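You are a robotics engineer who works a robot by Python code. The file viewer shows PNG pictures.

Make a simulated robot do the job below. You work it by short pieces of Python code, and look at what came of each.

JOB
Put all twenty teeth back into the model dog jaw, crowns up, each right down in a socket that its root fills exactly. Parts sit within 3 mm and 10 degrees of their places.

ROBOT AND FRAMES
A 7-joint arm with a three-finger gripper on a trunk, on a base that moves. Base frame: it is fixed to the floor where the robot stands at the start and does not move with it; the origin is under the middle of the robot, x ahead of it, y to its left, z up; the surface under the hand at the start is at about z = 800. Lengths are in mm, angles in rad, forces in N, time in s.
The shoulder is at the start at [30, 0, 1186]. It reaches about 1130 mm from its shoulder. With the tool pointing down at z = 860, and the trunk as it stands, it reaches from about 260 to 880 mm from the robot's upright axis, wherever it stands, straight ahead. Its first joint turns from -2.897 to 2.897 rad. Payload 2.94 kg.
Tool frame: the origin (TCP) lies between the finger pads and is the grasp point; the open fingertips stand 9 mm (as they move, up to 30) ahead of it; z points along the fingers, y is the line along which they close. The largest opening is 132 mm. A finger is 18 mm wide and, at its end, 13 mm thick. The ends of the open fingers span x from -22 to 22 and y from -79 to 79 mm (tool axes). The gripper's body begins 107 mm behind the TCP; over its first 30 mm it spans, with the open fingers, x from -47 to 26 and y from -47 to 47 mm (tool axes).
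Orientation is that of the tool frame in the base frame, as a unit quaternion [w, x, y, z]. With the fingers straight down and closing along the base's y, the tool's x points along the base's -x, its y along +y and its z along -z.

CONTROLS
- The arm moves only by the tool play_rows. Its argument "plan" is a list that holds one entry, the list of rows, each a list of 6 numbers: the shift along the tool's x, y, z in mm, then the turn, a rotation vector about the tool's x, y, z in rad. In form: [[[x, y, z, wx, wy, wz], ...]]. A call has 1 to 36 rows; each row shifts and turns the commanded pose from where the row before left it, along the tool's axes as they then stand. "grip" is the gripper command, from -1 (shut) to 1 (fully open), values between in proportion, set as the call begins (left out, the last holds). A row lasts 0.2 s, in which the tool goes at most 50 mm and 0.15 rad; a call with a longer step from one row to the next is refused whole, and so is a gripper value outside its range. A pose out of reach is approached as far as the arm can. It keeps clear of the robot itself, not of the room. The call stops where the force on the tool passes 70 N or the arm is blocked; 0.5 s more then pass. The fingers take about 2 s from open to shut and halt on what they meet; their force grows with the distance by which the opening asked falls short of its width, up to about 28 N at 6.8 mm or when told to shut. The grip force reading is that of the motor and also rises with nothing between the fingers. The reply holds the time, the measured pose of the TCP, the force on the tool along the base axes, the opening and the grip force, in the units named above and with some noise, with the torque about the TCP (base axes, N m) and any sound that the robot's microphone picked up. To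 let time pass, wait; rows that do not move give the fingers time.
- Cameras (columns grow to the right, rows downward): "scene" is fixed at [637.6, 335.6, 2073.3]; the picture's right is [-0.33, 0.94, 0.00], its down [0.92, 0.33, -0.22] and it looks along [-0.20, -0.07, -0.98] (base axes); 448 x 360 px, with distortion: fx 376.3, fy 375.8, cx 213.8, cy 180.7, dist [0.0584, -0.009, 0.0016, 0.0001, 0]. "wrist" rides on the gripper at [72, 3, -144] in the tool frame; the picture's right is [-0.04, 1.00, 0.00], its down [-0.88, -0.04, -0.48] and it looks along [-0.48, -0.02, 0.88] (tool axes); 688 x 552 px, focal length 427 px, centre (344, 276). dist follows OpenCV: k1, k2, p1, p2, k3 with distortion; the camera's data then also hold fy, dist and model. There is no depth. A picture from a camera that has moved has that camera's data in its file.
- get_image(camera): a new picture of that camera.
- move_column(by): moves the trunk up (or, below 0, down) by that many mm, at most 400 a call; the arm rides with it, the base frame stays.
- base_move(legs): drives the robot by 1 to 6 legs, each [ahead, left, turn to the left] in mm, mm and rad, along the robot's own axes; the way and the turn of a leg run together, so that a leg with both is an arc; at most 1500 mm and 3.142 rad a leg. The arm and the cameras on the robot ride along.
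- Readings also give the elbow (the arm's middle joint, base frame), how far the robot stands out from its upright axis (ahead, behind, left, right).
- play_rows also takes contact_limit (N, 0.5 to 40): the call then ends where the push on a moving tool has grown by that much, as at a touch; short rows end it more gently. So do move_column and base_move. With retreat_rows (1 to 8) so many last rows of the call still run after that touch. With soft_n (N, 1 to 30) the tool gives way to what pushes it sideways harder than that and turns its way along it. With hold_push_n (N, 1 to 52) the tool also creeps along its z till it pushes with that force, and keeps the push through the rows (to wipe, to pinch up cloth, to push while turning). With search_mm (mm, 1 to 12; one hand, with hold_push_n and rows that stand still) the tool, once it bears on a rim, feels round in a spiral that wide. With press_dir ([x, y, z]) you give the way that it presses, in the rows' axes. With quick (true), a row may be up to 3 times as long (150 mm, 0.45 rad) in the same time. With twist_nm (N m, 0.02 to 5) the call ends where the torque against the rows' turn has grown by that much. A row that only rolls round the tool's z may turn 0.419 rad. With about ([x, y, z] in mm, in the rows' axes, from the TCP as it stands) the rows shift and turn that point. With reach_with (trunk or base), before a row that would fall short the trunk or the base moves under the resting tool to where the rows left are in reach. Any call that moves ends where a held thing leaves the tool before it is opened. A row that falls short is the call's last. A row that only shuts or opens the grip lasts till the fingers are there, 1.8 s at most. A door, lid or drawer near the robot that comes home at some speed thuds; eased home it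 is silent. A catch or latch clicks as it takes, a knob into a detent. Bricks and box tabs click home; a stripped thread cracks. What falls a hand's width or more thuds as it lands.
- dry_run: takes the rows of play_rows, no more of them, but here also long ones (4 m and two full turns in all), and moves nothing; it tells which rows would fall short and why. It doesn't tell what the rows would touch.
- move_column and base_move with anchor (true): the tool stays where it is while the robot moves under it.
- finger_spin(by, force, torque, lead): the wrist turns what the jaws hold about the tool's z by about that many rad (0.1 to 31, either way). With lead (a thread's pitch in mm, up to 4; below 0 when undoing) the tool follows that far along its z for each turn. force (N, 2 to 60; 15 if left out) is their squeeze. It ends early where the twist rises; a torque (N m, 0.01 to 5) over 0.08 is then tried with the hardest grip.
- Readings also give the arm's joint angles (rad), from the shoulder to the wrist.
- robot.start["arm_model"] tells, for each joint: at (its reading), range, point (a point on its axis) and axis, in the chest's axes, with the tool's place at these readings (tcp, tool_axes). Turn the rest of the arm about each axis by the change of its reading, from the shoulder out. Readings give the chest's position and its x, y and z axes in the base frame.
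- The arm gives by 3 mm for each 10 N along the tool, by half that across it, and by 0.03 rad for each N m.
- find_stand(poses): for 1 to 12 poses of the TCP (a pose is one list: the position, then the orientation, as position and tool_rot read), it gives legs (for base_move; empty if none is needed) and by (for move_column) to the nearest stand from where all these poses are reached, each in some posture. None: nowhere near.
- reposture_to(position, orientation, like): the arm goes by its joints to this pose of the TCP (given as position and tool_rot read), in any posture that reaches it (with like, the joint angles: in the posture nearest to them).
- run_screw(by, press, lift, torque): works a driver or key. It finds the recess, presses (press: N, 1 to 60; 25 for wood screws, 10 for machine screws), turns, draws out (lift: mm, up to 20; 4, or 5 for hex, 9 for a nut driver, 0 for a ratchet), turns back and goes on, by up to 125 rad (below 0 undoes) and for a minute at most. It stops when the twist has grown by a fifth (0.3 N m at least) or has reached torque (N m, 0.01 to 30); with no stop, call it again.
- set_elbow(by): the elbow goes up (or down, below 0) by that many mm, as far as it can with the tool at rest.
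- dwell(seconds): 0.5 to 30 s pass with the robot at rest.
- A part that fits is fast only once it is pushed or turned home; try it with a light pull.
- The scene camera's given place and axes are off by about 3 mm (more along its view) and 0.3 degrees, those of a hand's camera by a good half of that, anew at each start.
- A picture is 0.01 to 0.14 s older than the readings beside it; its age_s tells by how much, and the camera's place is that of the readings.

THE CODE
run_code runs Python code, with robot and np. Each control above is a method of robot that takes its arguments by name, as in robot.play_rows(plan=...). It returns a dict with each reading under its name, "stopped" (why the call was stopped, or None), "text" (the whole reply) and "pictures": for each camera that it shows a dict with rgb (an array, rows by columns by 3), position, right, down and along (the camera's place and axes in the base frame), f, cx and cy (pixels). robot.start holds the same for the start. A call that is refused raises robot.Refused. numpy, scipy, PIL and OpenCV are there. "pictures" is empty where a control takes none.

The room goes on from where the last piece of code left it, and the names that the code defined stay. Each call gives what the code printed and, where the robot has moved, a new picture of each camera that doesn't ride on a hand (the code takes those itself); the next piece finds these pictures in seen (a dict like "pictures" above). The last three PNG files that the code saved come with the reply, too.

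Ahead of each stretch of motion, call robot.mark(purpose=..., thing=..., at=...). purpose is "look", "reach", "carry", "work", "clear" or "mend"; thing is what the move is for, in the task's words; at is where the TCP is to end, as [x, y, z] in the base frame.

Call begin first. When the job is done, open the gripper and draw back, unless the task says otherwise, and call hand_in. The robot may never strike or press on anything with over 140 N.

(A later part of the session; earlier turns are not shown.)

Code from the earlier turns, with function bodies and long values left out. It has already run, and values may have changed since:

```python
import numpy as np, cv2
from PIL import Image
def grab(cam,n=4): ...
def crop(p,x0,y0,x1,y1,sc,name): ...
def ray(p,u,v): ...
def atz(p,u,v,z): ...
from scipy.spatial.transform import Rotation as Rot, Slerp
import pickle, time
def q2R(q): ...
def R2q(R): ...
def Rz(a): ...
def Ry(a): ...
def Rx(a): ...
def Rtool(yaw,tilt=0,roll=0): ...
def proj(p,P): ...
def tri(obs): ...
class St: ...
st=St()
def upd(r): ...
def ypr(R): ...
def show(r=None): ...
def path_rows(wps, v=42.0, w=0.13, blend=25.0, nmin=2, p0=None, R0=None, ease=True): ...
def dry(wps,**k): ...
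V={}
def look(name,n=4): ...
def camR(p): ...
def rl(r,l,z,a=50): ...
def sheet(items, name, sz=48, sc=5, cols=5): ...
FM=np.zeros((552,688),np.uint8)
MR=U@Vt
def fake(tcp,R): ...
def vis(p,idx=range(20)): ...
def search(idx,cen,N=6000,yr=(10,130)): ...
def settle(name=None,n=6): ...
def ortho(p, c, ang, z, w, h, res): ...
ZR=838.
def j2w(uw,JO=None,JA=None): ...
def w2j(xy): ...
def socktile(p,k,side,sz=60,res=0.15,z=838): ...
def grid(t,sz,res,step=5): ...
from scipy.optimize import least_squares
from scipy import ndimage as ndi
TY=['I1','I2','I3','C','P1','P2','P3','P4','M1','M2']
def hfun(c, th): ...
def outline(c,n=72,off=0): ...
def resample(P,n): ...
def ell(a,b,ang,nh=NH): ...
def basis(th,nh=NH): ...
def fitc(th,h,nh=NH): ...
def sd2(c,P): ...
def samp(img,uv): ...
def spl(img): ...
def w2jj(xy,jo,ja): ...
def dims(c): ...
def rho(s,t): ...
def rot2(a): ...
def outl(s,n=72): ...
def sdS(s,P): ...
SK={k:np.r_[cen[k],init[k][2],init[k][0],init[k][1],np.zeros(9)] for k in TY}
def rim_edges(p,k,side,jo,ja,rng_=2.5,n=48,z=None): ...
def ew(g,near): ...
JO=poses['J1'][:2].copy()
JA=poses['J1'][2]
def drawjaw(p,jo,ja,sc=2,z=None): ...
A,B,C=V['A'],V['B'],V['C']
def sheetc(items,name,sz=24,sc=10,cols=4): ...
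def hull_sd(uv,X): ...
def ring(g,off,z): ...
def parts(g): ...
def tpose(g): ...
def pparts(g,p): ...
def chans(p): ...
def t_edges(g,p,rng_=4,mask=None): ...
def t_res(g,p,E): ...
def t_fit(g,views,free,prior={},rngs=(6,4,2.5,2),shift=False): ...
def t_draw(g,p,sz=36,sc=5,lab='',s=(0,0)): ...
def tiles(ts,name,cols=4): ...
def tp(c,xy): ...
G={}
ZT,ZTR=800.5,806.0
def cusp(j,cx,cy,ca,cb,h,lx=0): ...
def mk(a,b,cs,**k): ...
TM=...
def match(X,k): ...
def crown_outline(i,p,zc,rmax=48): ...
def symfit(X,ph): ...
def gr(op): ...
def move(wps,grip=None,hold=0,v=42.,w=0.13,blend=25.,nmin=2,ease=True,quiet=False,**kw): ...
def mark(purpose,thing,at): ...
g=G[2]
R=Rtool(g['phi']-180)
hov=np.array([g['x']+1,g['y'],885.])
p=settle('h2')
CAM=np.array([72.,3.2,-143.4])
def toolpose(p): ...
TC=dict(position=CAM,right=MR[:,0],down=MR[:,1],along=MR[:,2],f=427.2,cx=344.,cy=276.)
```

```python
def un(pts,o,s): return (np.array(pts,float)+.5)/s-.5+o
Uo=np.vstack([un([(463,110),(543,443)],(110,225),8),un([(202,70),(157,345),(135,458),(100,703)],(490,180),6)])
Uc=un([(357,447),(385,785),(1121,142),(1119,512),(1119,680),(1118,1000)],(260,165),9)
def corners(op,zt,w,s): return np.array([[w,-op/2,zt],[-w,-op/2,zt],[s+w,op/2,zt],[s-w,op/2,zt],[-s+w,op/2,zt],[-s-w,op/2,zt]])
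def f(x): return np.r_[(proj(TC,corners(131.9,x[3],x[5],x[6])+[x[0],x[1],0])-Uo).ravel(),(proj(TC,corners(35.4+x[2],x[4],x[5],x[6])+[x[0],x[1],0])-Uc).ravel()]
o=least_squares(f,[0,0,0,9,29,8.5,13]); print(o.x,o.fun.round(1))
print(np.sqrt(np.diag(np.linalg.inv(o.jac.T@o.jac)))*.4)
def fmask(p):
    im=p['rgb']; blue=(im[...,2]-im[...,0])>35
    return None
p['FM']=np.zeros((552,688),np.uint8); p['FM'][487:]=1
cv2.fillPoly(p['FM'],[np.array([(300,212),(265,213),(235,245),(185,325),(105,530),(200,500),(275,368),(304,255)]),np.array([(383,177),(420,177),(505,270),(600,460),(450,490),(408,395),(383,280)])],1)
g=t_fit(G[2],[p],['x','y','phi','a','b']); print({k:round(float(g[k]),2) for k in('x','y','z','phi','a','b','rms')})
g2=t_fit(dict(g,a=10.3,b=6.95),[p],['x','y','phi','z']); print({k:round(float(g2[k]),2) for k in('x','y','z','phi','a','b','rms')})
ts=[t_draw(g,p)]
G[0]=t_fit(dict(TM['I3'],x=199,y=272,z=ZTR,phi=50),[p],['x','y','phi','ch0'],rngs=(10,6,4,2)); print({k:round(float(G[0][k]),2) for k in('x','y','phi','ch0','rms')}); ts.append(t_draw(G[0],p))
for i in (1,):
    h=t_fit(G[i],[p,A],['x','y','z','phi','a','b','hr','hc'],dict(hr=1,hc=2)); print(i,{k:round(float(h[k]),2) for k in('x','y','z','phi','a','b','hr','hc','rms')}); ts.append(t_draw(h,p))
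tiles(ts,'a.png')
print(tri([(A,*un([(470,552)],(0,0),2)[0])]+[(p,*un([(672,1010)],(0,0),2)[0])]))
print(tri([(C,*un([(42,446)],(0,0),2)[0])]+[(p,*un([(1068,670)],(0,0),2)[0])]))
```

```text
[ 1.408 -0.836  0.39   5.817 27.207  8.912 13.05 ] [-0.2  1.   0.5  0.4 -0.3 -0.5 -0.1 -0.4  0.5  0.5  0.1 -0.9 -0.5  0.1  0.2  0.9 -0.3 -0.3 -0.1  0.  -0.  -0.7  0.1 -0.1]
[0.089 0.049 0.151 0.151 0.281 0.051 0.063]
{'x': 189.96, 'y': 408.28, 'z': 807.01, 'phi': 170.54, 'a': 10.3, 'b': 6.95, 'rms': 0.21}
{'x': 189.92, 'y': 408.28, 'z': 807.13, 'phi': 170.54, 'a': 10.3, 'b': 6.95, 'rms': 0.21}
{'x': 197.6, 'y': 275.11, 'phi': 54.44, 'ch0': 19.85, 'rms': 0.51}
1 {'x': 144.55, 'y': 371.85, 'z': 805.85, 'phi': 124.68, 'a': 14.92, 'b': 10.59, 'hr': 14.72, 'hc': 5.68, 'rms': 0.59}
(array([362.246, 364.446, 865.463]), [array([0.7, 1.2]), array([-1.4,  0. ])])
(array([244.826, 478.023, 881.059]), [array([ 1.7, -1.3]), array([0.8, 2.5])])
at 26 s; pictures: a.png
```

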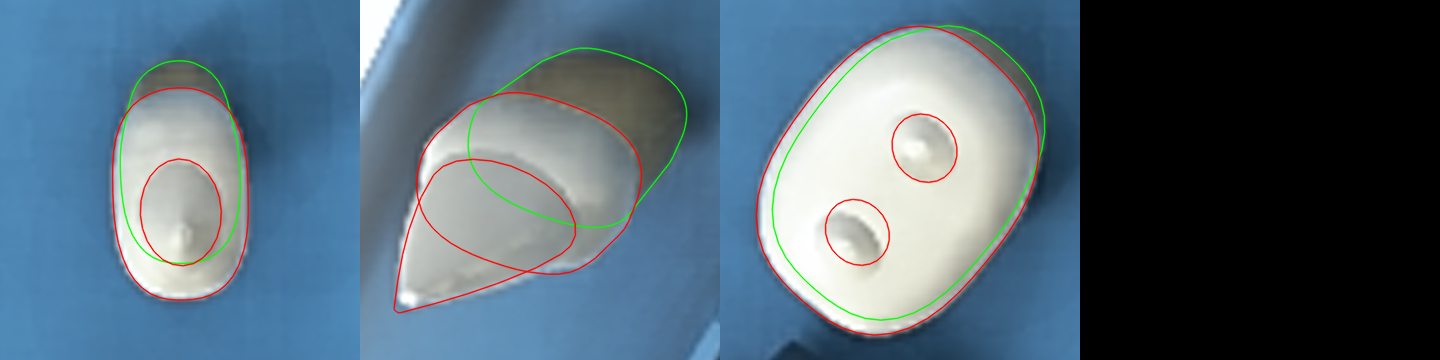

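```python
CAM0=np.array([72.,3.2,-143.4]); DEL=np.array([-1.4,.84,0.]); DROT=np.zeros(3); MR0=MR.copy()
def fixcam(p):
    if 'raw' not in p: p['raw']=(np.array(p['position']),camR(p))
    c,C_=p['raw']; R=C_@MR0.T; p['tp']=c-R@CAM0; p['tR']=R
    p['position']=c+R@DEL; M=R@Rot.from_rotvec(DROT).as_matrix()@MR0; p['right'],p['down'],p['along']=M.T.copy(); return p
for q in V.values(): fixcam(q)
def fingermask(op):
    m=np.zeros((552,688),np.uint8); m[487:]=1
    T=dict(TC,position=CAM0+DEL); zt=TIP(op)
    for x0,x1,s in((-9,9,-1),(4,22,1),(-22,-4,1)):
        P=[[x,s*(op/2+d),z] for x in(x0,x1) for d,z in((0,zt),(11,zt),(0,-40),(19,-40),(17,zt-22))]
        cv2.fillConvexPoly(m,cv2.convexHull(np.round(proj(T,P)).astype(np.int32)),1)
        P=[[x,s*y,z] for x in(x0-2,x1+2) for y,z in((op/2+3,-40),(op/2+24,-40),(max(op/2,22),-95),(max(op/2,22)+25,-95))]
        cv2.fillConvexPoly(m,cv2.convexHull(np.round(proj(T,P)).astype(np.int32)),1)
    return m
def TIP(op): return float(np.interp(op,[0,35,60,132],[27.6,27.2,25,5.8]))
def look(name,n=4):
    p=grab('wrist',n); p['tcp']=st.mp.copy(); p['R']=st.mR.copy(); p['op']=st.r['opening']; p['q']=st.r['joint angles']; p['cp']=st.p.copy(); p['cR']=st.R.copy(); fixcam(p)
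    p['FM']=FM if p['op']>125 else fingermask(p['op']); V[name]=p; st.v=p; return p
def cmd(pos,R,p=None):
    # commanded pose that brings the camera-derived tool pose to (pos,R)
    p=p or st.v; return (p['cp']+np.array(pos)-p['tp'], R@p['tR'].T@p['cR'])
def fmt(g,ks=('x','y','z','phi','rms')): return {k:round(float(g[k]),2) for k in ks if k in g}
p=V['h2']; st.v=p
g=t_fit(dict(G[2],a=10.3,b=6.95),[p],['x','y','phi']); print(fmt(g)); G[2]=g
tg=cmd([g['x'],g['y'],853],Rtool(g['phi']-180)); print(tg[0])
move([(tg[0]+[0,0,15],tg[1]),tg],v=20,blend=8); p=settle('g2'); show(); print(p['tp'],ypr(p['tR']))
h=t_fit(g,[p],['x','y','phi']); print(fmt(h))
h=t_fit(g,[p,V['h2']],['x','y','z','phi','a','b']); print(fmt(h,('x','y','z','phi','a','b','rms')))
im=np.clip(p['rgb'],0,255).astype(np.uint8); im[...,1]=np.where(p['FM']>0,im[...,1]//2+100,im[...,1]); Image.fromarray(im).save('b.png')
tiles([t_draw(h,p,sz=70,sc=6)],'a.png',1)
```

```text
{'x': 191.48, 'y': 408.87, 'z': 807.01, 'phi': 170.53, 'rms': 0.21}
[192.109 408.26  853.473]
t 27.3 pos [192.0, 408.5, 853.7] ypr [-9.64  0.57 -0.05] F [0.5, -0.1, 0.0] op 35.4 gf 0.0 stopped None
t 28.3 pos [192.3, 408.7, 853.3] ypr [-9.64  0.58  0.07] F [-0.3, -1.1, 0.5] op 35.4 gf 0.1 stopped None
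[191.95  407.836 854.006] [-9.56  0.32 -0.07]
{'x': 192.81, 'y': 407.32, 'z': 807.01, 'phi': 170.29, 'rms': 0.25}
{'x': 180.95, 'y': 410.32, 'z': 836.69, 'phi': 170.67, 'a': 8.29, 'b': 5.81, 'rms': 0.79}
at 28 s; pictures: scene, b.png, a.png
```

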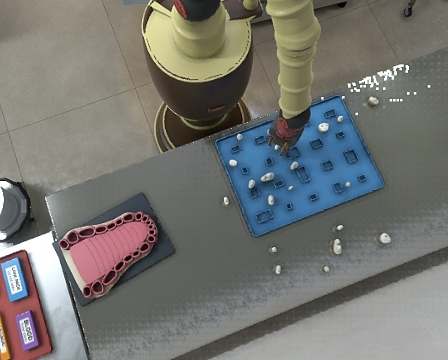

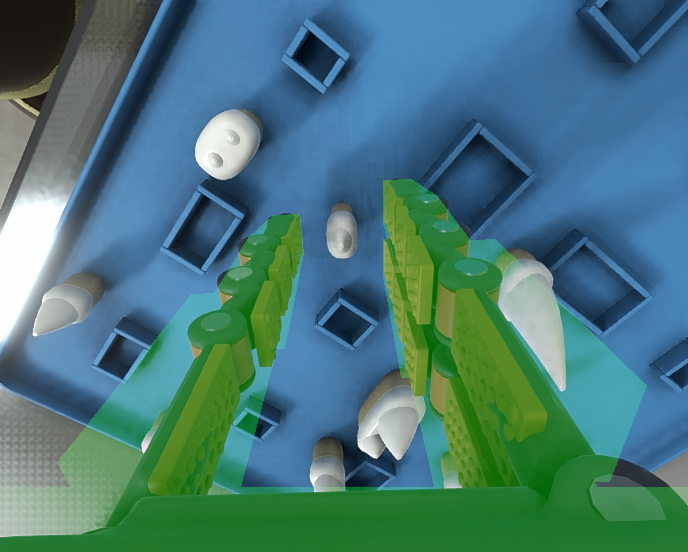

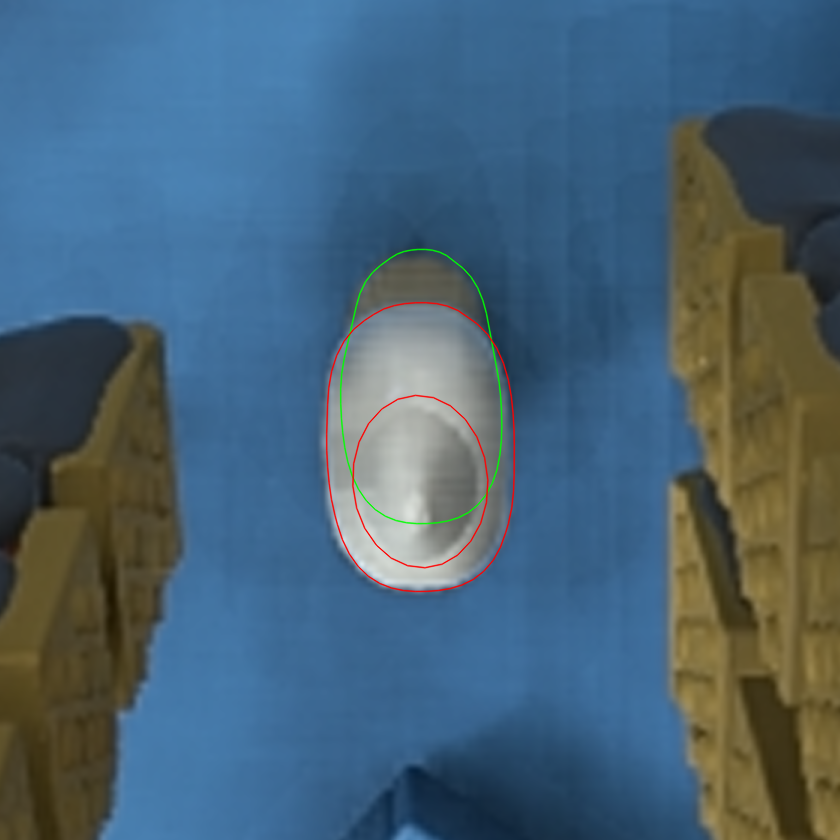

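```python
def gripto(op,n=2):
    r=robot.play_rows(plan=[[[0.]*6]*n],grip=gr(op)); upd(r); show(); return r
gripto(10); time.sleep(.5); p=look('c2')
def tcam(p):
    q=dict(TC,position=CAM0+DEL,rgb=p['rgb'],FM=p['FM']); M=Rot.from_rotvec(DROT).as_matrix()@MR0
    # hand frame H: origin TCP, x=-tool x, y=tool y, z=up(-tool z)
    F=np.diag([-1.,1,-1]); q['position']=F@q['position']; q['right'],q['down'],q['along']=(F@M).T.copy(); return q
def tohand(g,p):
    F=np.diag([-1.,1,-1]); R=p['tR']@F; t=R.T@(np.array([g['x'],g['y'],g['z']])-p['tp']); h=dict(g); h['x'],h['y'],h['z']=t; h['phi']=g['phi']-ypr(p['tR'])[0]; h['tx']=h['ty']=0.; return h
h0=t_fit(tohand(G[2],V['g2']),[tcam(V['g2'])],['x','y','phi']); print(fmt(h0))
q=tcam(p); h=t_fit(h0,[q],['x','y','phi']); print(fmt(h))
tiles([t_draw(h,q,sz=70,sc=6)],'a.png',1); crop(p,200,130,490,420,4,'b.png');
```

```text
t 29.5 pos [191.9, 408.7, 853.7] ypr [-9.64  0.57 -0.05] F [0.5, -0.4, 0.4] op 13.5 gf 9.3 stopped None
{'x': 1.11, 'y': -0.33, 'z': -46.99, 'phi': 179.79, 'rms': 0.25}
{'x': 1.38, 'y': -0.05, 'z': -46.99, 'phi': 180.34, 'rms': 0.18}
at 30 s; pictures: scene, a.png, b.png
```

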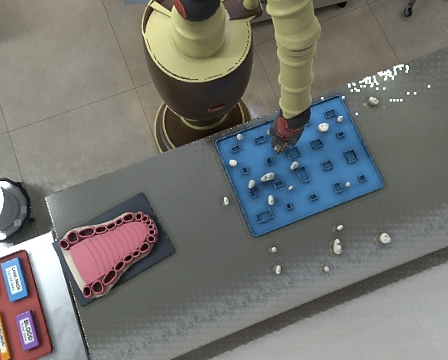

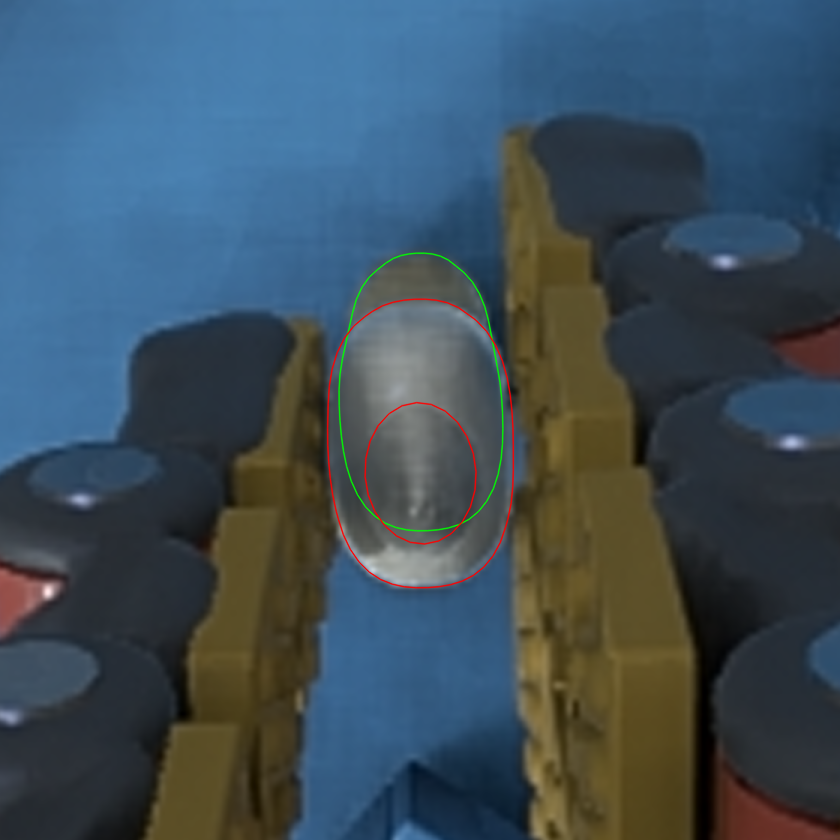

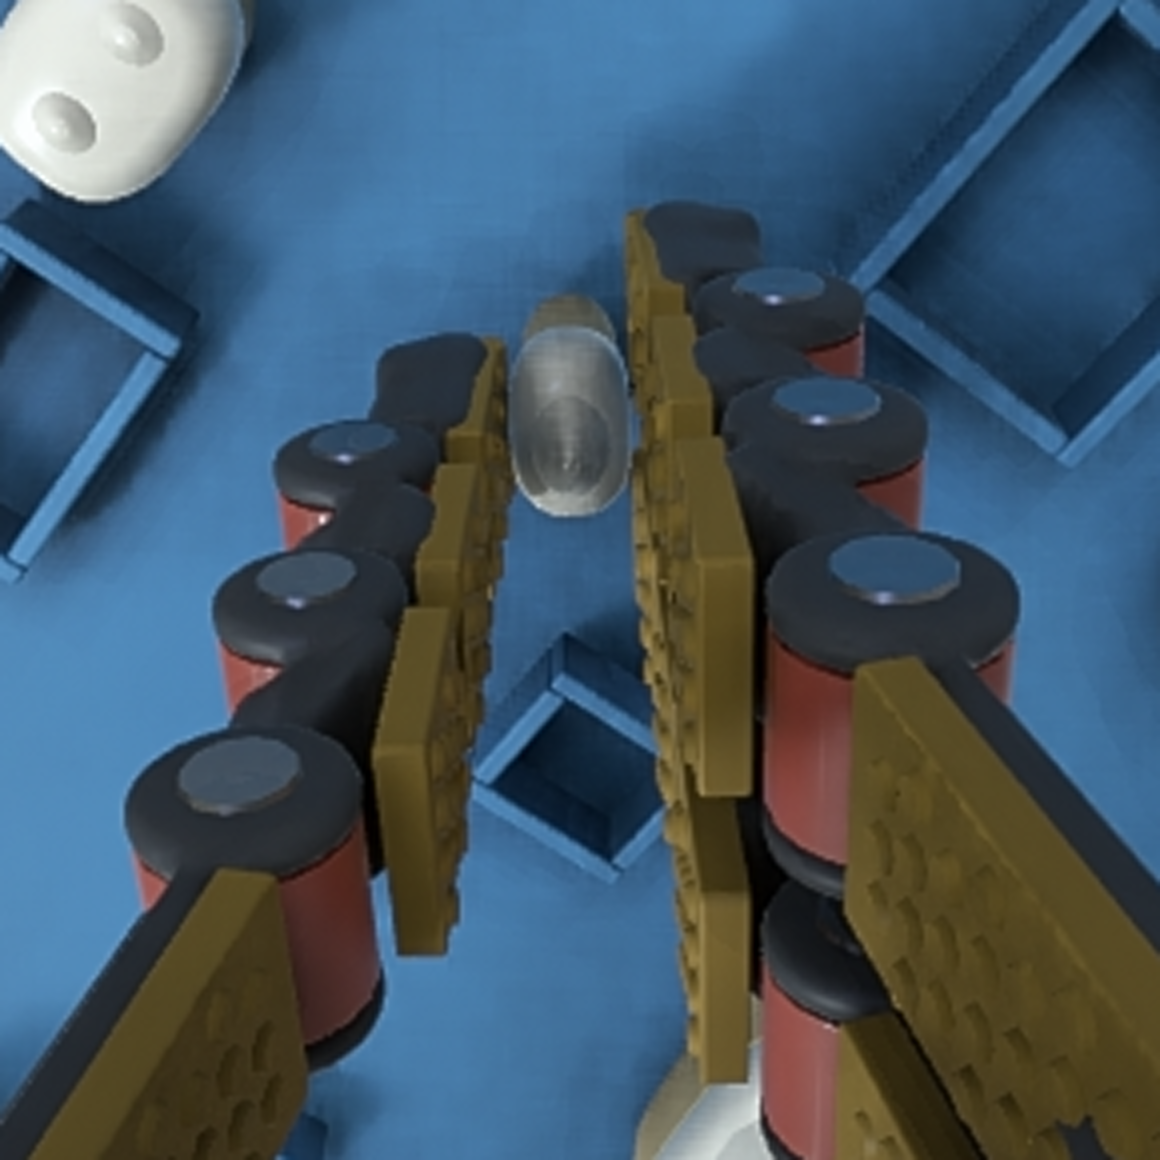

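```python
JO=JO+(V['J1']['position']-V['J1']['raw'][0])[:2]; print(JO)
def sock(k,s,jo=None,ja=None):
    jo=JO if jo is None else jo; ja=JA if ja is None else ja
    al=93.2 if k=='M1' else SK[k][2]
    return j2w(SK[k][:2]*[s,1],jo,ja), (ja+90-al if s>0 else ja-90+al)
def wrap(a,m=360): return (a+m/2)%m-m/2
def handtarget(h,c,ang,zb):
    # tool pose putting held tooth h (hand frame) with its root's end at (c,zb), long axis along ang
    yaw=ang-h['phi']; t=np.r_[c,zb]-Rz(yaw)@np.array([h['x'],h['y'],h['z']]); return t,Rtool(yaw)
st.h=h; c,ang=sock('P1',1); t,R=handtarget(h,c,ang+180,ZR+9); print(t,ypr(R))
mark('carry','first premolar tooth',t-[0,0,23])
move([(st.p+[0,0,92],st.R),(np.r_[t[:2],945],R),(t,R)],blend=35); p=settle('s2'); show()
crop(p,0,0,688,552,2,'a.png');
```

```text
[692.924   4.397]
[686.546  87.195 893.995] [-41.36   0.     0.  ]
t 34.4 pos [686.1, 88.8, 894.3] ypr [-41.33  -0.23  -0.28] F [-0.3, 0.1, 0.5] op 13.5 gf 9.5 stopped None
t 35.4 pos [686.1, 88.6, 894.2] ypr [-41.33  -0.08  -0.21] F [-0.1, 0.0, -0.6] op 13.5 gf 9.7 stopped None
at 35 s; pictures: scene, a.png
```

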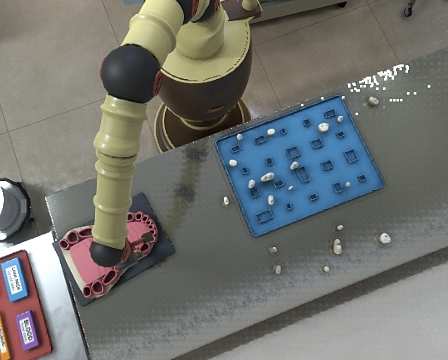

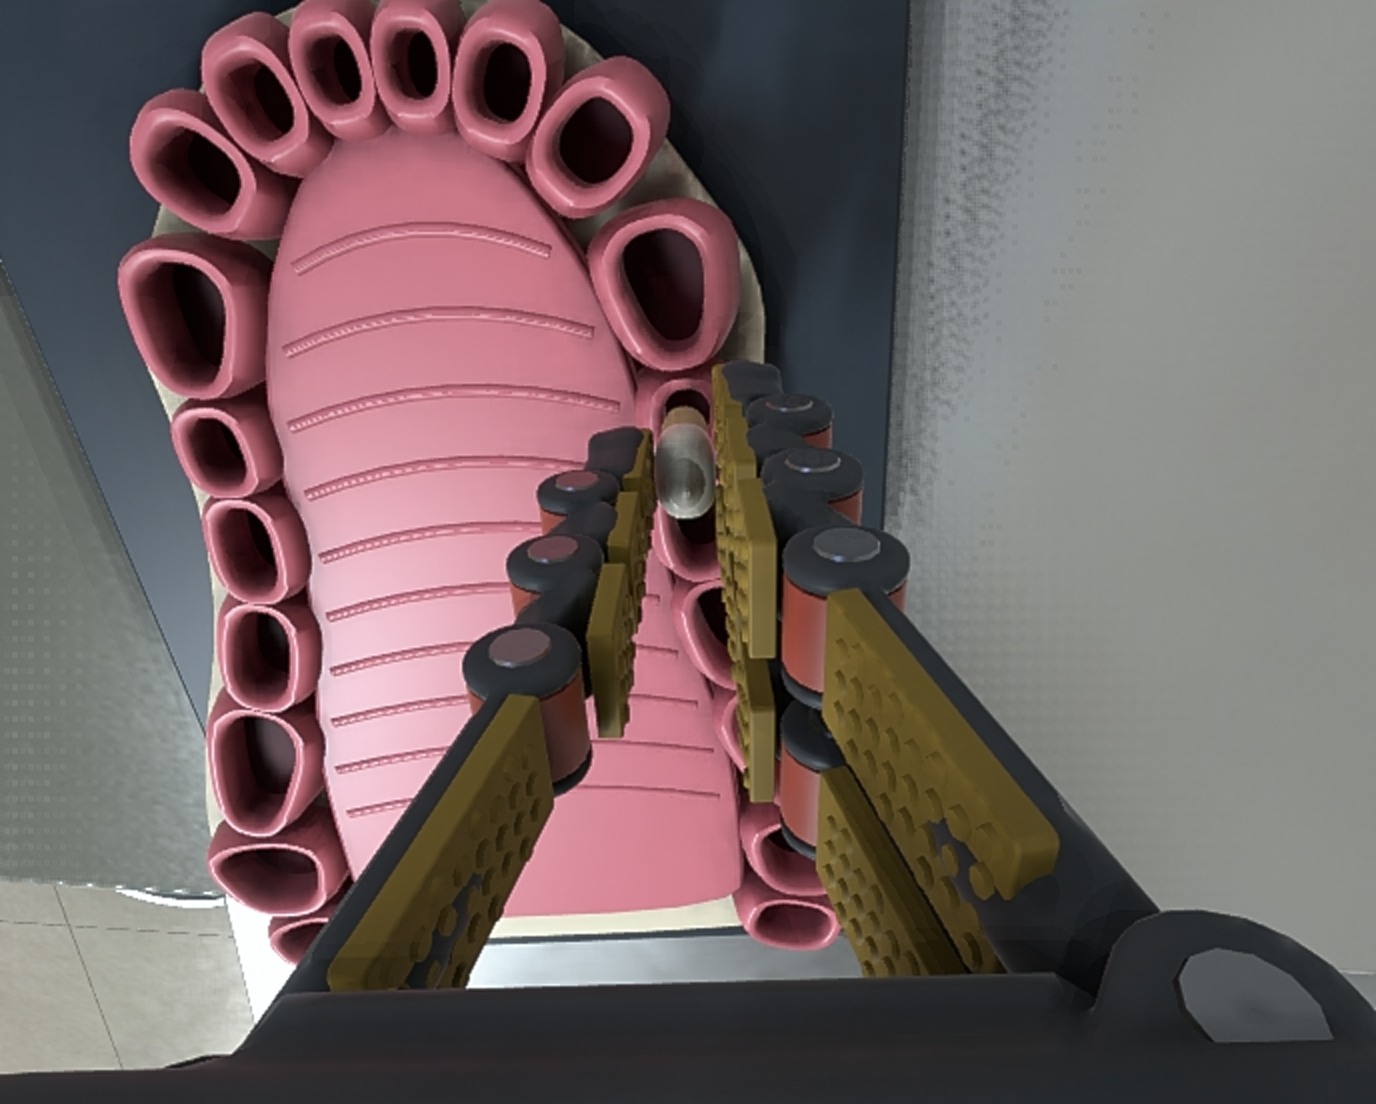

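```python
OCC={}
def adj(p,x):
    q=dict(p); M=Rot.from_rotvec(np.radians(x[3:6])).as_matrix()
    # turn about the TCP-ish point, then shift
    piv=p['position']+np.array(p['along'])*170
    q['position']=piv+M@(p['position']-piv)+x[:3]
    for k in('right','down','along'): q[k]=M@p[k]
    return q
def back(p,uv,z):
    d=np.c_[(uv[:,0]-p['cx'])/p['f'],(uv[:,1]-p['cy'])/p['f'],np.ones(len(uv))]@np.array([p['right'],p['down'],p['along']])
    return p['position']+d*((z-p['position'][2])/d[:,2])[:,None]
def seated(k,s):
    c,a=sock(k,s); g=dict(TM[k],x=c[0],y=c[1],z=ZR-TM[k]['hr'],phi=a); return g
def occmask(p,q,extra=None):
    m=(p['FM'] if 'FM' in p else FM).copy()
    for (k,s) in p.get('occ',[]):
        for P in pparts(seated(k,s),q)[1:]:
            if np.abs(P).max()<3000: cv2.fillConvexPoly(m,cv2.convexHull(np.round(P).astype(np.int32)),1)
    if 'held' in p:
        for P in pparts(p['held'],tcam(p)): cv2.fillConvexPoly(m,cv2.convexHull(np.round(P).astype(np.int32)),1)
    return ndi.binary_dilation(m,iterations=4)
def jedges(p,x,rg):
    if 'Rs' not in p: p['Rs']=spl(ndi.gaussian_filter(p['rgb'][...,0],0.5))
    q=adj(p,x); m=occmask(p,q); E={}
    for k in TY:
        for s in(1,-1):
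            if (k,s) in p.get('occ',[]): continue
            W,u,g,nr=rim_edges(q,k,s,JO,JA,rg); ui=np.clip(u.round().astype(int),0,[687,551]); w=ew(g,nr)*~m[ui[:,1],ui[:,0]]
            dist=np.linalg.norm(np.c_[W,np.full(len(W),ZR)]-q['position'],axis=1); w=w*np.clip(220/dist,0,1)
            if (w>0).sum()>5: E[k,s]=(u[w>0],w[w>0],nr[w>0])
    return E
def jres(p,x,E,k_=None,SKk=None):
    q=adj(p,x); out=[]
    for (k,s),(u,w,nr) in E.items():
        if k_ and k!=k_: continue
        out.append(sdS(SK[k] if SKk is None else SKk,w2j(back(q,u,ZR-.7))*[s,1])*w)
    return np.concatenate(out) if out else np.zeros(0)
def regjaw(p,rgs=(3.5,2.5,1.5),x=None):
    x=p.get('jx',np.zeros(6)) if x is None else x
    for rg in rgs:
        E=jedges(p,x,rg)
        o=least_squares(lambda x:np.r_[jres(p,x,E),x[:3]/3*.5,x[3:]/[.3,.3,.6]*.5],x,loss='soft_l1',f_scale=.25); x=o.x
    p['jx']=x; p['jE']=E; p['jrms']=float(np.std(o.fun)); p['jn']=len(o.fun); return x
def refine_jaw(names,its=3):
    for it in range(its):
        for n in names: regjaw(V[n],(1.5,))
        for k in TY:
            SK[k]=least_squares(lambda c:np.r_[np.concatenate([jres(V[n],V[n]['jx'],V[n]['jE'],k,c) for n in names]),c[5]*50,c[6:10]*3,c[10:]*15],SK[k],loss='soft_l1',f_scale=.25).x
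p=V['s2']; p['held']=st.h
for n in('J1','W0','s2'): print(n,regjaw(V[n]),V[n]['jrms'],V[n]['jn'])
refine_jaw(['J1','W0','s2'],4)
for n in('J1','W0','s2'): print(n,regjaw(V[n],(1.5,)),V[n]['jrms'],V[n]['jn'])
for k in TY: print(k,SK[k][:5].round(1),SK[k][5:].round(3))
im=drawjaw(adj(p,p['jx']),JO,JA,4); Image.fromarray(im[0:1200,200:1600]).save('a.png')
q=tcam(p); h=t_fit(st.h,[q],['x','y','phi'],rngs=(3,2)); print(fmt(h)); tiles([t_draw(h,q,sz=50,sc=8)],'b.png',1)
```

```text
J1 [-0.104 -0.005  0.347  0.025 -0.026 -0.003] 0.08865270722879219 966
W0 [-0.924 -1.279  0.507 -0.035 -0.033  0.024] 0.05363036462487189 966
s2 [-0.623  0.926  0.453 -0.048 -0.102  0.027] 0.14324196738197875 653
J1 [-0.019 -0.051  0.209  0.05   0.016 -0.002] 0.08708342247077784 966
W0 [-0.942 -1.751  0.826  0.023  0.     0.036] 0.06168483583466121 966
s2 [-0.511  1.019  0.498 -0.057 -0.036  0.028] 0.1234703051963742 654
I1 [   8.1 -137.8   96.3    6.7    5.4] [-0.    -0.003  0.001 -0.037  0.003  0.004 -0.004  0.002 -0.001]
I2 [  25.2 -133.3  114.2    7.9    6.6] [ 0.     0.004 -0.001 -0.034  0.006 -0.002 -0.004 -0.002  0.002]
I3 [  42.7 -120.8  139.1    9.5    8. ] [-0.    -0.     0.002 -0.037 -0.    -0.001  0.001 -0.002  0.001]
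C [ 56.1 -89.5  80.6  14.8   9.5] [ 0.     0.08  -0.003 -0.022  0.    -0.015  0.001  0.002  0.002]
P1 [ 59.  -57.   91.8   9.7   6.4] [ 0.    -0.006 -0.005 -0.037  0.001 -0.     0.007  0.005  0.003]
P2 [ 60.  -28.8  85.1  13.5   7.1] [ 0.     0.    -0.001 -0.036 -0.004 -0.003  0.006  0.002  0.002]
P3 [66.9  5.3 73.2 16.5  8.3] [ 0.     0.004 -0.004 -0.038 -0.006 -0.004 -0.003  0.003 -0.002]
P4 [81.1 47.1 69.9 24.1 10.9] [ 0.     0.08   0.005 -0.016 -0.001 -0.014 -0.003  0.003  0.   ]
M1 [90.1 94.  15.3 16.1 15. ] [ 0.    -0.042 -0.054 -0.018  0.016 -0.012 -0.007 -0.     0.007]
M2 [ 84.3 127.3  21.4  13.4  10. ] [ 0.    -0.009  0.002 -0.039 -0.001  0.002 -0.003 -0.005  0.003]
{'x': 1.45, 'y': -0.03, 'z': -46.99, 'phi': 180.61, 'rms': 0.23}
at 35 s; pictures: a.png, b.png
```

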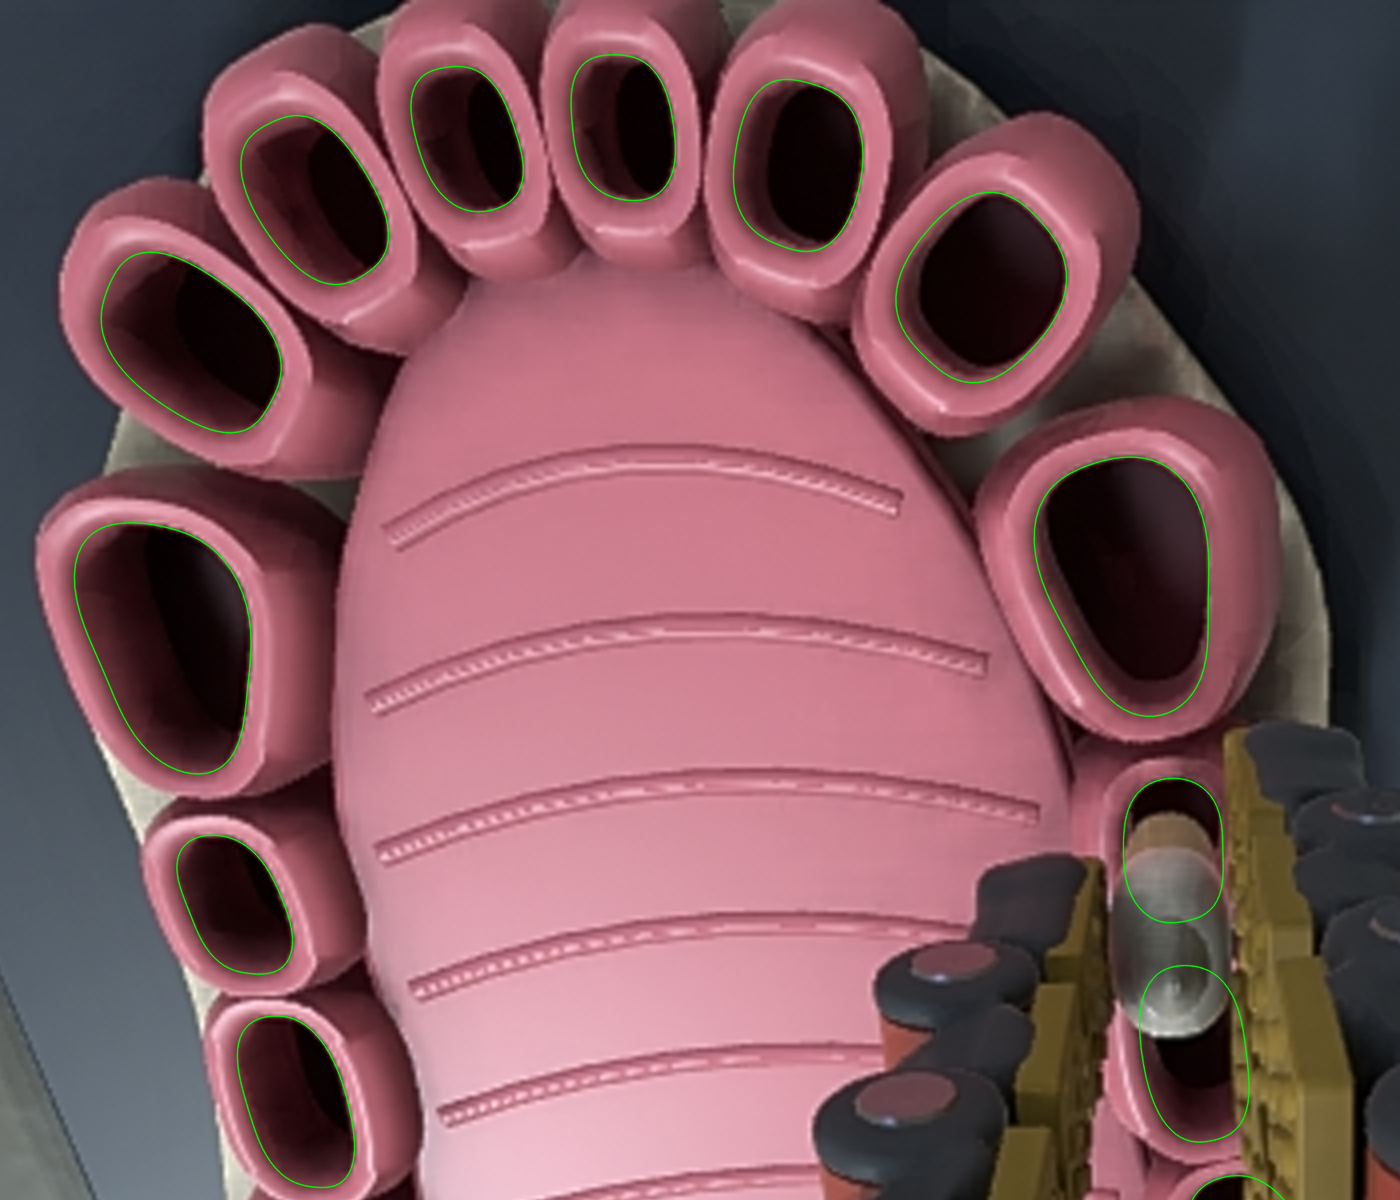

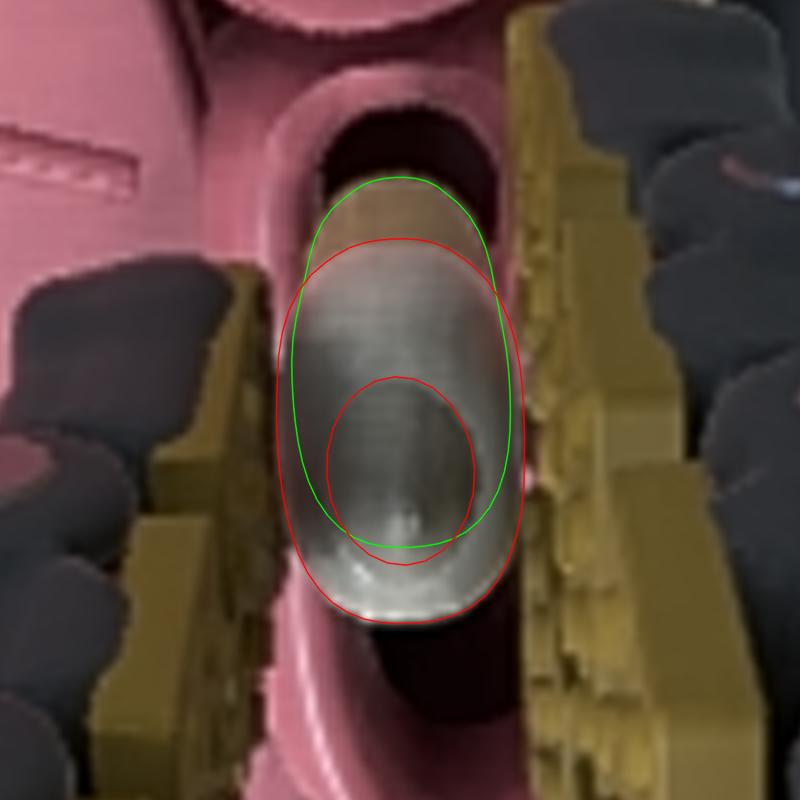

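```python
FH=np.diag([-1.,1,-1])
def regpose(p):
    q=adj(p,p['jx']); R=camR(q)@(Rot.from_rotvec(DROT).as_matrix()@MR0).T; return q['position']-R@(CAM0+DEL),R
def held_world(h,p):
    tp_,R=regpose(p); Rh=R@FH; Rt,t=tpose(h); return tp_+Rh@t,Rh@Rt
def misalign(h,p,k,s):
    b,Rt=held_world(h,p); c,ang=sock(k,s); a=np.degrees(np.arctan2(Rt[1,0],Rt[0,0])); m=360 if k in('C','P4','M1') else 180
    mid=b+Rt[:,2]*5
    return np.r_[c-mid[:2],ZR-b[2]],wrap(ang-a,m),b
def corr(d,da,b):
    # commanded pose after shifting by d and turning by da about the tooth's axis
    piv=np.r_[b[:2]-regpose(st.v)[0][:2]+st.p[:2],st.p[2]]
    return piv+Rz(da)@(st.p-piv)+d, Rz(da)@st.R
st.h=h; d,da,b=misalign(h,p,'P1',1); print(d,da)
t,R=corr(d,da,b)
r=move([(t+[0,0,3],R),(t-[0,0,16],R)],v=4,blend=1,ease=False,contact_limit=5); print(r['text']); print('depth',t[2]-st.mp[2])
p=settle('i2'); show(); p['held']=h; regjaw(p); h2=t_fit(h,[tcam(p)],['x','y','phi'],rngs=(3,2)); print(fmt(h2),misalign(h2,p,'P1',1))
crop(p,270,140,430,300,7,'a.png');
```

```text
[ 0.357 -0.134 -8.918] -1.347190476650411
t: 37.7
position: [687.5, 88.0, 872.1]
tool_rot: [-0.001, 0.365, 0.931, -0.003]
wrist_force: [0.1, -0.8, 0.4]
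ft_torque: [-0.03, -0.03, 0.02]
opening: 13.5
grasp_force: 9.5
joint angles: [0.613, 0.735, 0.431, 1.189, -0.002, 0.784, 0.794]
elbow: [359.9, 75.9, 1406.3]
joints allow a turn about the tool's z of: [2.094, -3.665]
trunk travel left (down, up): [-255.0, 285.0]
robot x, y, heading: [-35.7, 34.7, 0.652]
stands out: [670.0, 301.0, 288.0, 465.0]
chest position: [-28.3, 38.1, 1190.5]
chest axes: [[0.7914, 0.6113, -0.0052], [-0.6113, 0.7914, 0.0024], [0.0056, 0.0012, 1.0]]
stopped in row 7: the force on the tool changed by as much as was asked; the commanded pose now lies on the row's line, as far along as the tool got
t 37.7 pos [687.5, 88.0, 872.1] ypr [-42.82  -0.02  -0.36] F [0.1, -0.8, 0.4] op 13.5 gf 9.5 stopped stopped in row 7: the force on the tool changed by as much as was asked; the commanded pose now lies on the row's line, as far along as the tool got
t: 37.7
position: [687.5, 88.0, 872.1]
tool_rot: [-0.001, 0.365, 0.931, -0.003]
wrist_force: [0.1, -0.8, 0.4]
ft_torque: [-0.03, -0.03, 0.02]
opening: 13.5
grasp_force: 9.5
joint angles: [0.613, 0.735, 0.431, 1.189, -0.002, 0.784, 0.794]
elbow: [359.9, 75.9, 1406.3]
joints allow a turn about the tool's z of: [2.094, -3.665]
trunk travel left (down, up): [-255.0, 285.0]
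robot x, y, heading: [-35.7, 34.7, 0.652]
stands out: [670.0, 301.0, 288.0, 465.0]
chest position: [-28.3, 38.1, 1190.5]
chest axes: [[0.7914, 0.6113, -0.0052], [-0.6113, 0.7914, 0.0024], [0.0056, 0.0012, 1.0]]
stopped in row 7: the force on the tool changed by as much as was asked; the commanded pose now lies on the row's line, as far along as the tool got
depth 12.976709291374846
t 38.7 pos [687.6, 88.2, 872.1] ypr [-42.82  -0.02  -0.36] F [0.6, -1.1, 0.9] op 13.5 gf 9.8 stopped None
{'x': 1.41, 'y': -0.07, 'z': -46.99, 'phi': 180.24, 'rms': 0.26} (array([ 0.256, -0.543, 13.291]), np.float64(0.3095686662819048), array([687.367,  86.813, 824.709]))
at 39 s; pictures: scene, a.png
```

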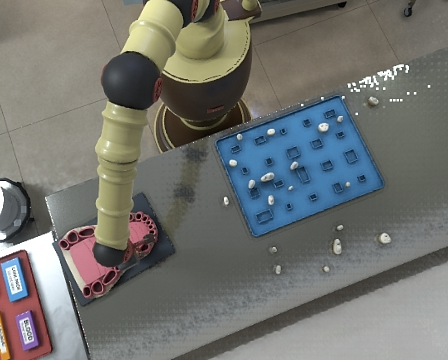

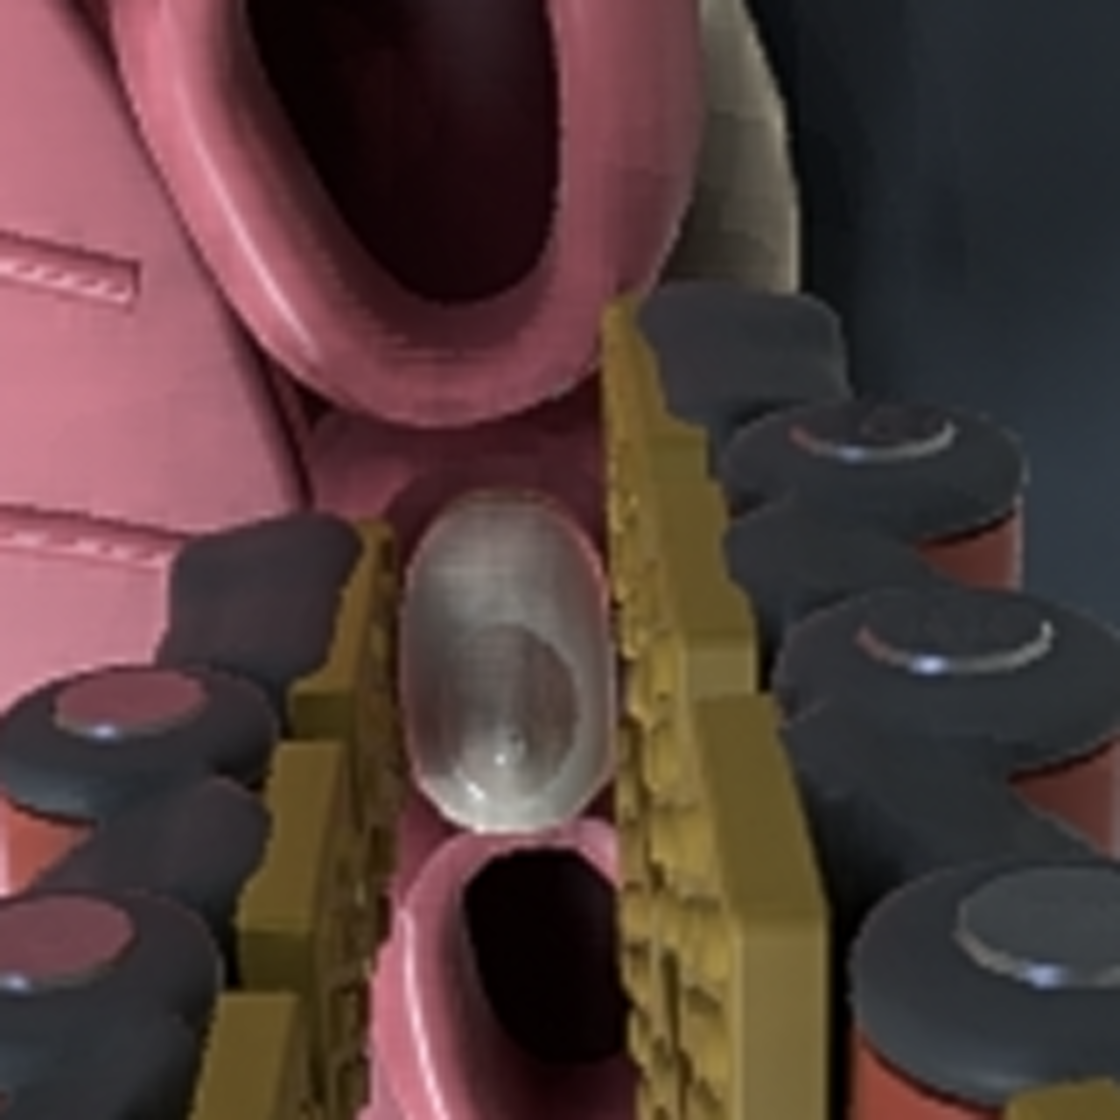

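```python
def floor_score(names,d,tp_):
    sc=[]
    for n in names:
        p=V[n]; q=adj(p,p['jx'])
        if 'Ls' not in p: p['Ls']=spl(np.log(ndi.gaussian_filter(p['rgb'][...,0],.5)+15))
        m=p.get('om'); 
        if m is None: m=p['om']=occmask(p,q)
        for k in TY:
            for s in(1,-1):
                if (k,s)==('P1',1): continue
                P,N=resample(outl(SK[k]),48); P=P-N*tp_
                uv=[proj(q,np.c_[j2w((P+N*o)*[s,1]),np.full(48,ZR-d)]) for o in(-.4,0,.4)]
                vis_=sdS(SK[k],w2j(back(q,uv[1],ZR-.7))*[s,1])<-1.5
                ui=np.clip(uv[1].round().astype(int),0,[687,551]); vis_&=~m[ui[:,1],ui[:,0]]&(uv[1][:,1]>2)&(uv[1][:,0]>2)&(uv[1][:,0]<685)
                sc.append((samp(p['Ls'],uv[2])-samp(p['Ls'],uv[0]))[vis_])
    return np.concatenate(sc).mean()
ds=np.arange(10,18,.5); tps=np.arange(0,2.6,.25)
S=np.array([[floor_score(['J1','s2'],d,t_) for t_ in tps] for d in ds]); print(tps); 
for d,row in zip(ds,S): print(d,row.round(2))
```

```text
[0.   0.25 0.5  0.75 1.   1.25 1.5  1.75 2.   2.25 2.5 ]
10.0 [0.07 0.06 0.07 0.11 0.17 0.23 0.25 0.25 0.23 0.2  0.17]
10.5 [0.07 0.06 0.08 0.13 0.2  0.25 0.27 0.26 0.23 0.2  0.16]
11.0 [0.06 0.06 0.09 0.16 0.24 0.28 0.28 0.27 0.23 0.19 0.15]
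11.5 [0.06 0.07 0.12 0.2  0.27 0.3  0.3  0.27 0.22 0.18 0.13]
12.0 [0.06 0.08 0.15 0.24 0.31 0.33 0.31 0.27 0.21 0.15 0.1 ]
12.5 [0.07 0.11 0.19 0.28 0.34 0.35 0.31 0.25 0.18 0.12 0.07]
13.0 [0.08 0.14 0.24 0.33 0.38 0.36 0.29 0.21 0.13 0.08 0.04]
13.5 [0.1  0.19 0.3  0.39 0.41 0.35 0.25 0.16 0.09 0.04 0.02]
14.0 [0.14 0.25 0.37 0.43 0.4  0.3  0.19 0.1  0.05 0.02 0.01]
14.5 [0.2  0.33 0.44 0.45 0.36 0.23 0.12 0.05 0.02 0.01 0.  ]
15.0 [ 0.28  0.41  0.47  0.41  0.28  0.15  0.07  0.03  0.01  0.   -0.  ]
15.5 [ 0.37  0.46  0.45  0.34  0.2   0.09  0.04  0.01  0.   -0.   -0.  ]
16.0 [ 0.43  0.46  0.38  0.26  0.13  0.05  0.02  0.   -0.   -0.   -0.01]
16.5 [ 0.44  0.41  0.31  0.18  0.08  0.03  0.01 -0.   -0.   -0.01 -0.01]
17.0 [ 0.41  0.35  0.24  0.13  0.05  0.01  0.   -0.   -0.01 -0.01 -0.01]
17.5 [ 0.36  0.28  0.18  0.09  0.03  0.   -0.   -0.   -0.01 -0.01 -0.01]
at 39 s; pictures: none, as the robot has not moved
```

```python
mark('work','first premolar tooth',st.p-[0,0,2])
r=move([(st.p-[0,0,2.5],st.R)],v=1.5,ease=False,hold=3); print(r['mean force'] if 'mean force' in r else r['text'])
time.sleep(.5); p=look('i2b'); p['held']=h; regjaw(p); h2=t_fit(h,[tcam(p)],['x','y','phi'],rngs=(3,2)); print(fmt(h2),misalign(h2,p,'P1',1))
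crop(p,270,140,430,300,7,'a.png');
```

```text
t 39.8 pos [687.4, 87.9, 872.1] ypr [-42.92  -0.19  -0.17] F [0.4, 0.0, 5.4] op 13.5 gf 10.0 stopped None
[0.26, 0.04, 5.33]
{'x': 1.39, 'y': -0.09, 'z': -46.99, 'phi': 179.89, 'rms': 0.27} (array([ 0.435, -0.331, 13.356]), np.float64(0.6720452929477574), array([687.196,  86.608, 824.644]))
at 40 s; pictures: scene, a.png
```

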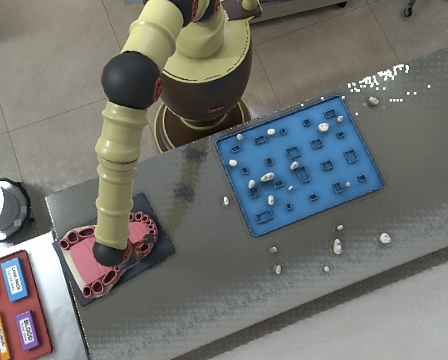

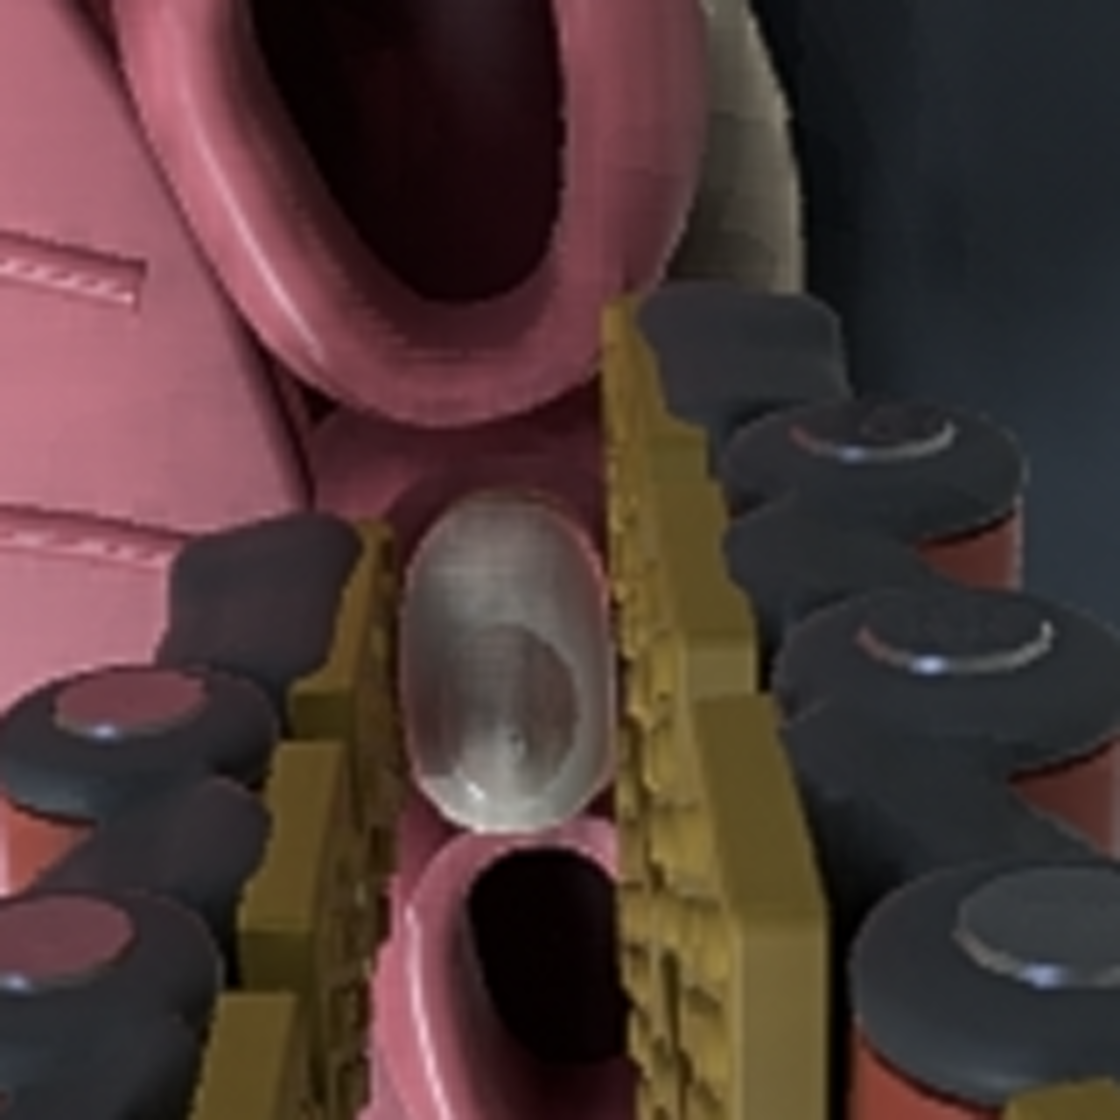

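```python
mark('clear','first premolar tooth',st.p+[0,0,70])
gripto(26); time.sleep(.7); p=look('r2'); OCC=[('P1',1)]; p['occ']=list(OCC); regjaw(p); q=adj(p,p['jx'])
g=dict(G[2]); g.update({k:seated('P1',1)[k] for k in('x','y','phi')}); g['z']=824.7
a=t_fit(g,[q],['x','y','phi'],rngs=(3,2)); print(fmt(g),fmt(a))
tiles([t_draw(a,q,sz=60,sc=8)],'a.png',1)
```

```text
t 41.6 pos [686.8, 88.9, 871.9] ypr [-42.82  -0.02  -0.36] F [-0.4, -0.7, -0.1] op 25.4 gf 0.0 stopped None
{'x': 687.63, 'y': 86.29, 'z': 824.7, 'phi': -42.09, 'rms': 0.21} {'x': 687.52, 'y': 86.55, 'z': 824.7, 'phi': -42.95, 'rms': 0.37}
at 42 s; pictures: scene, a.png
```

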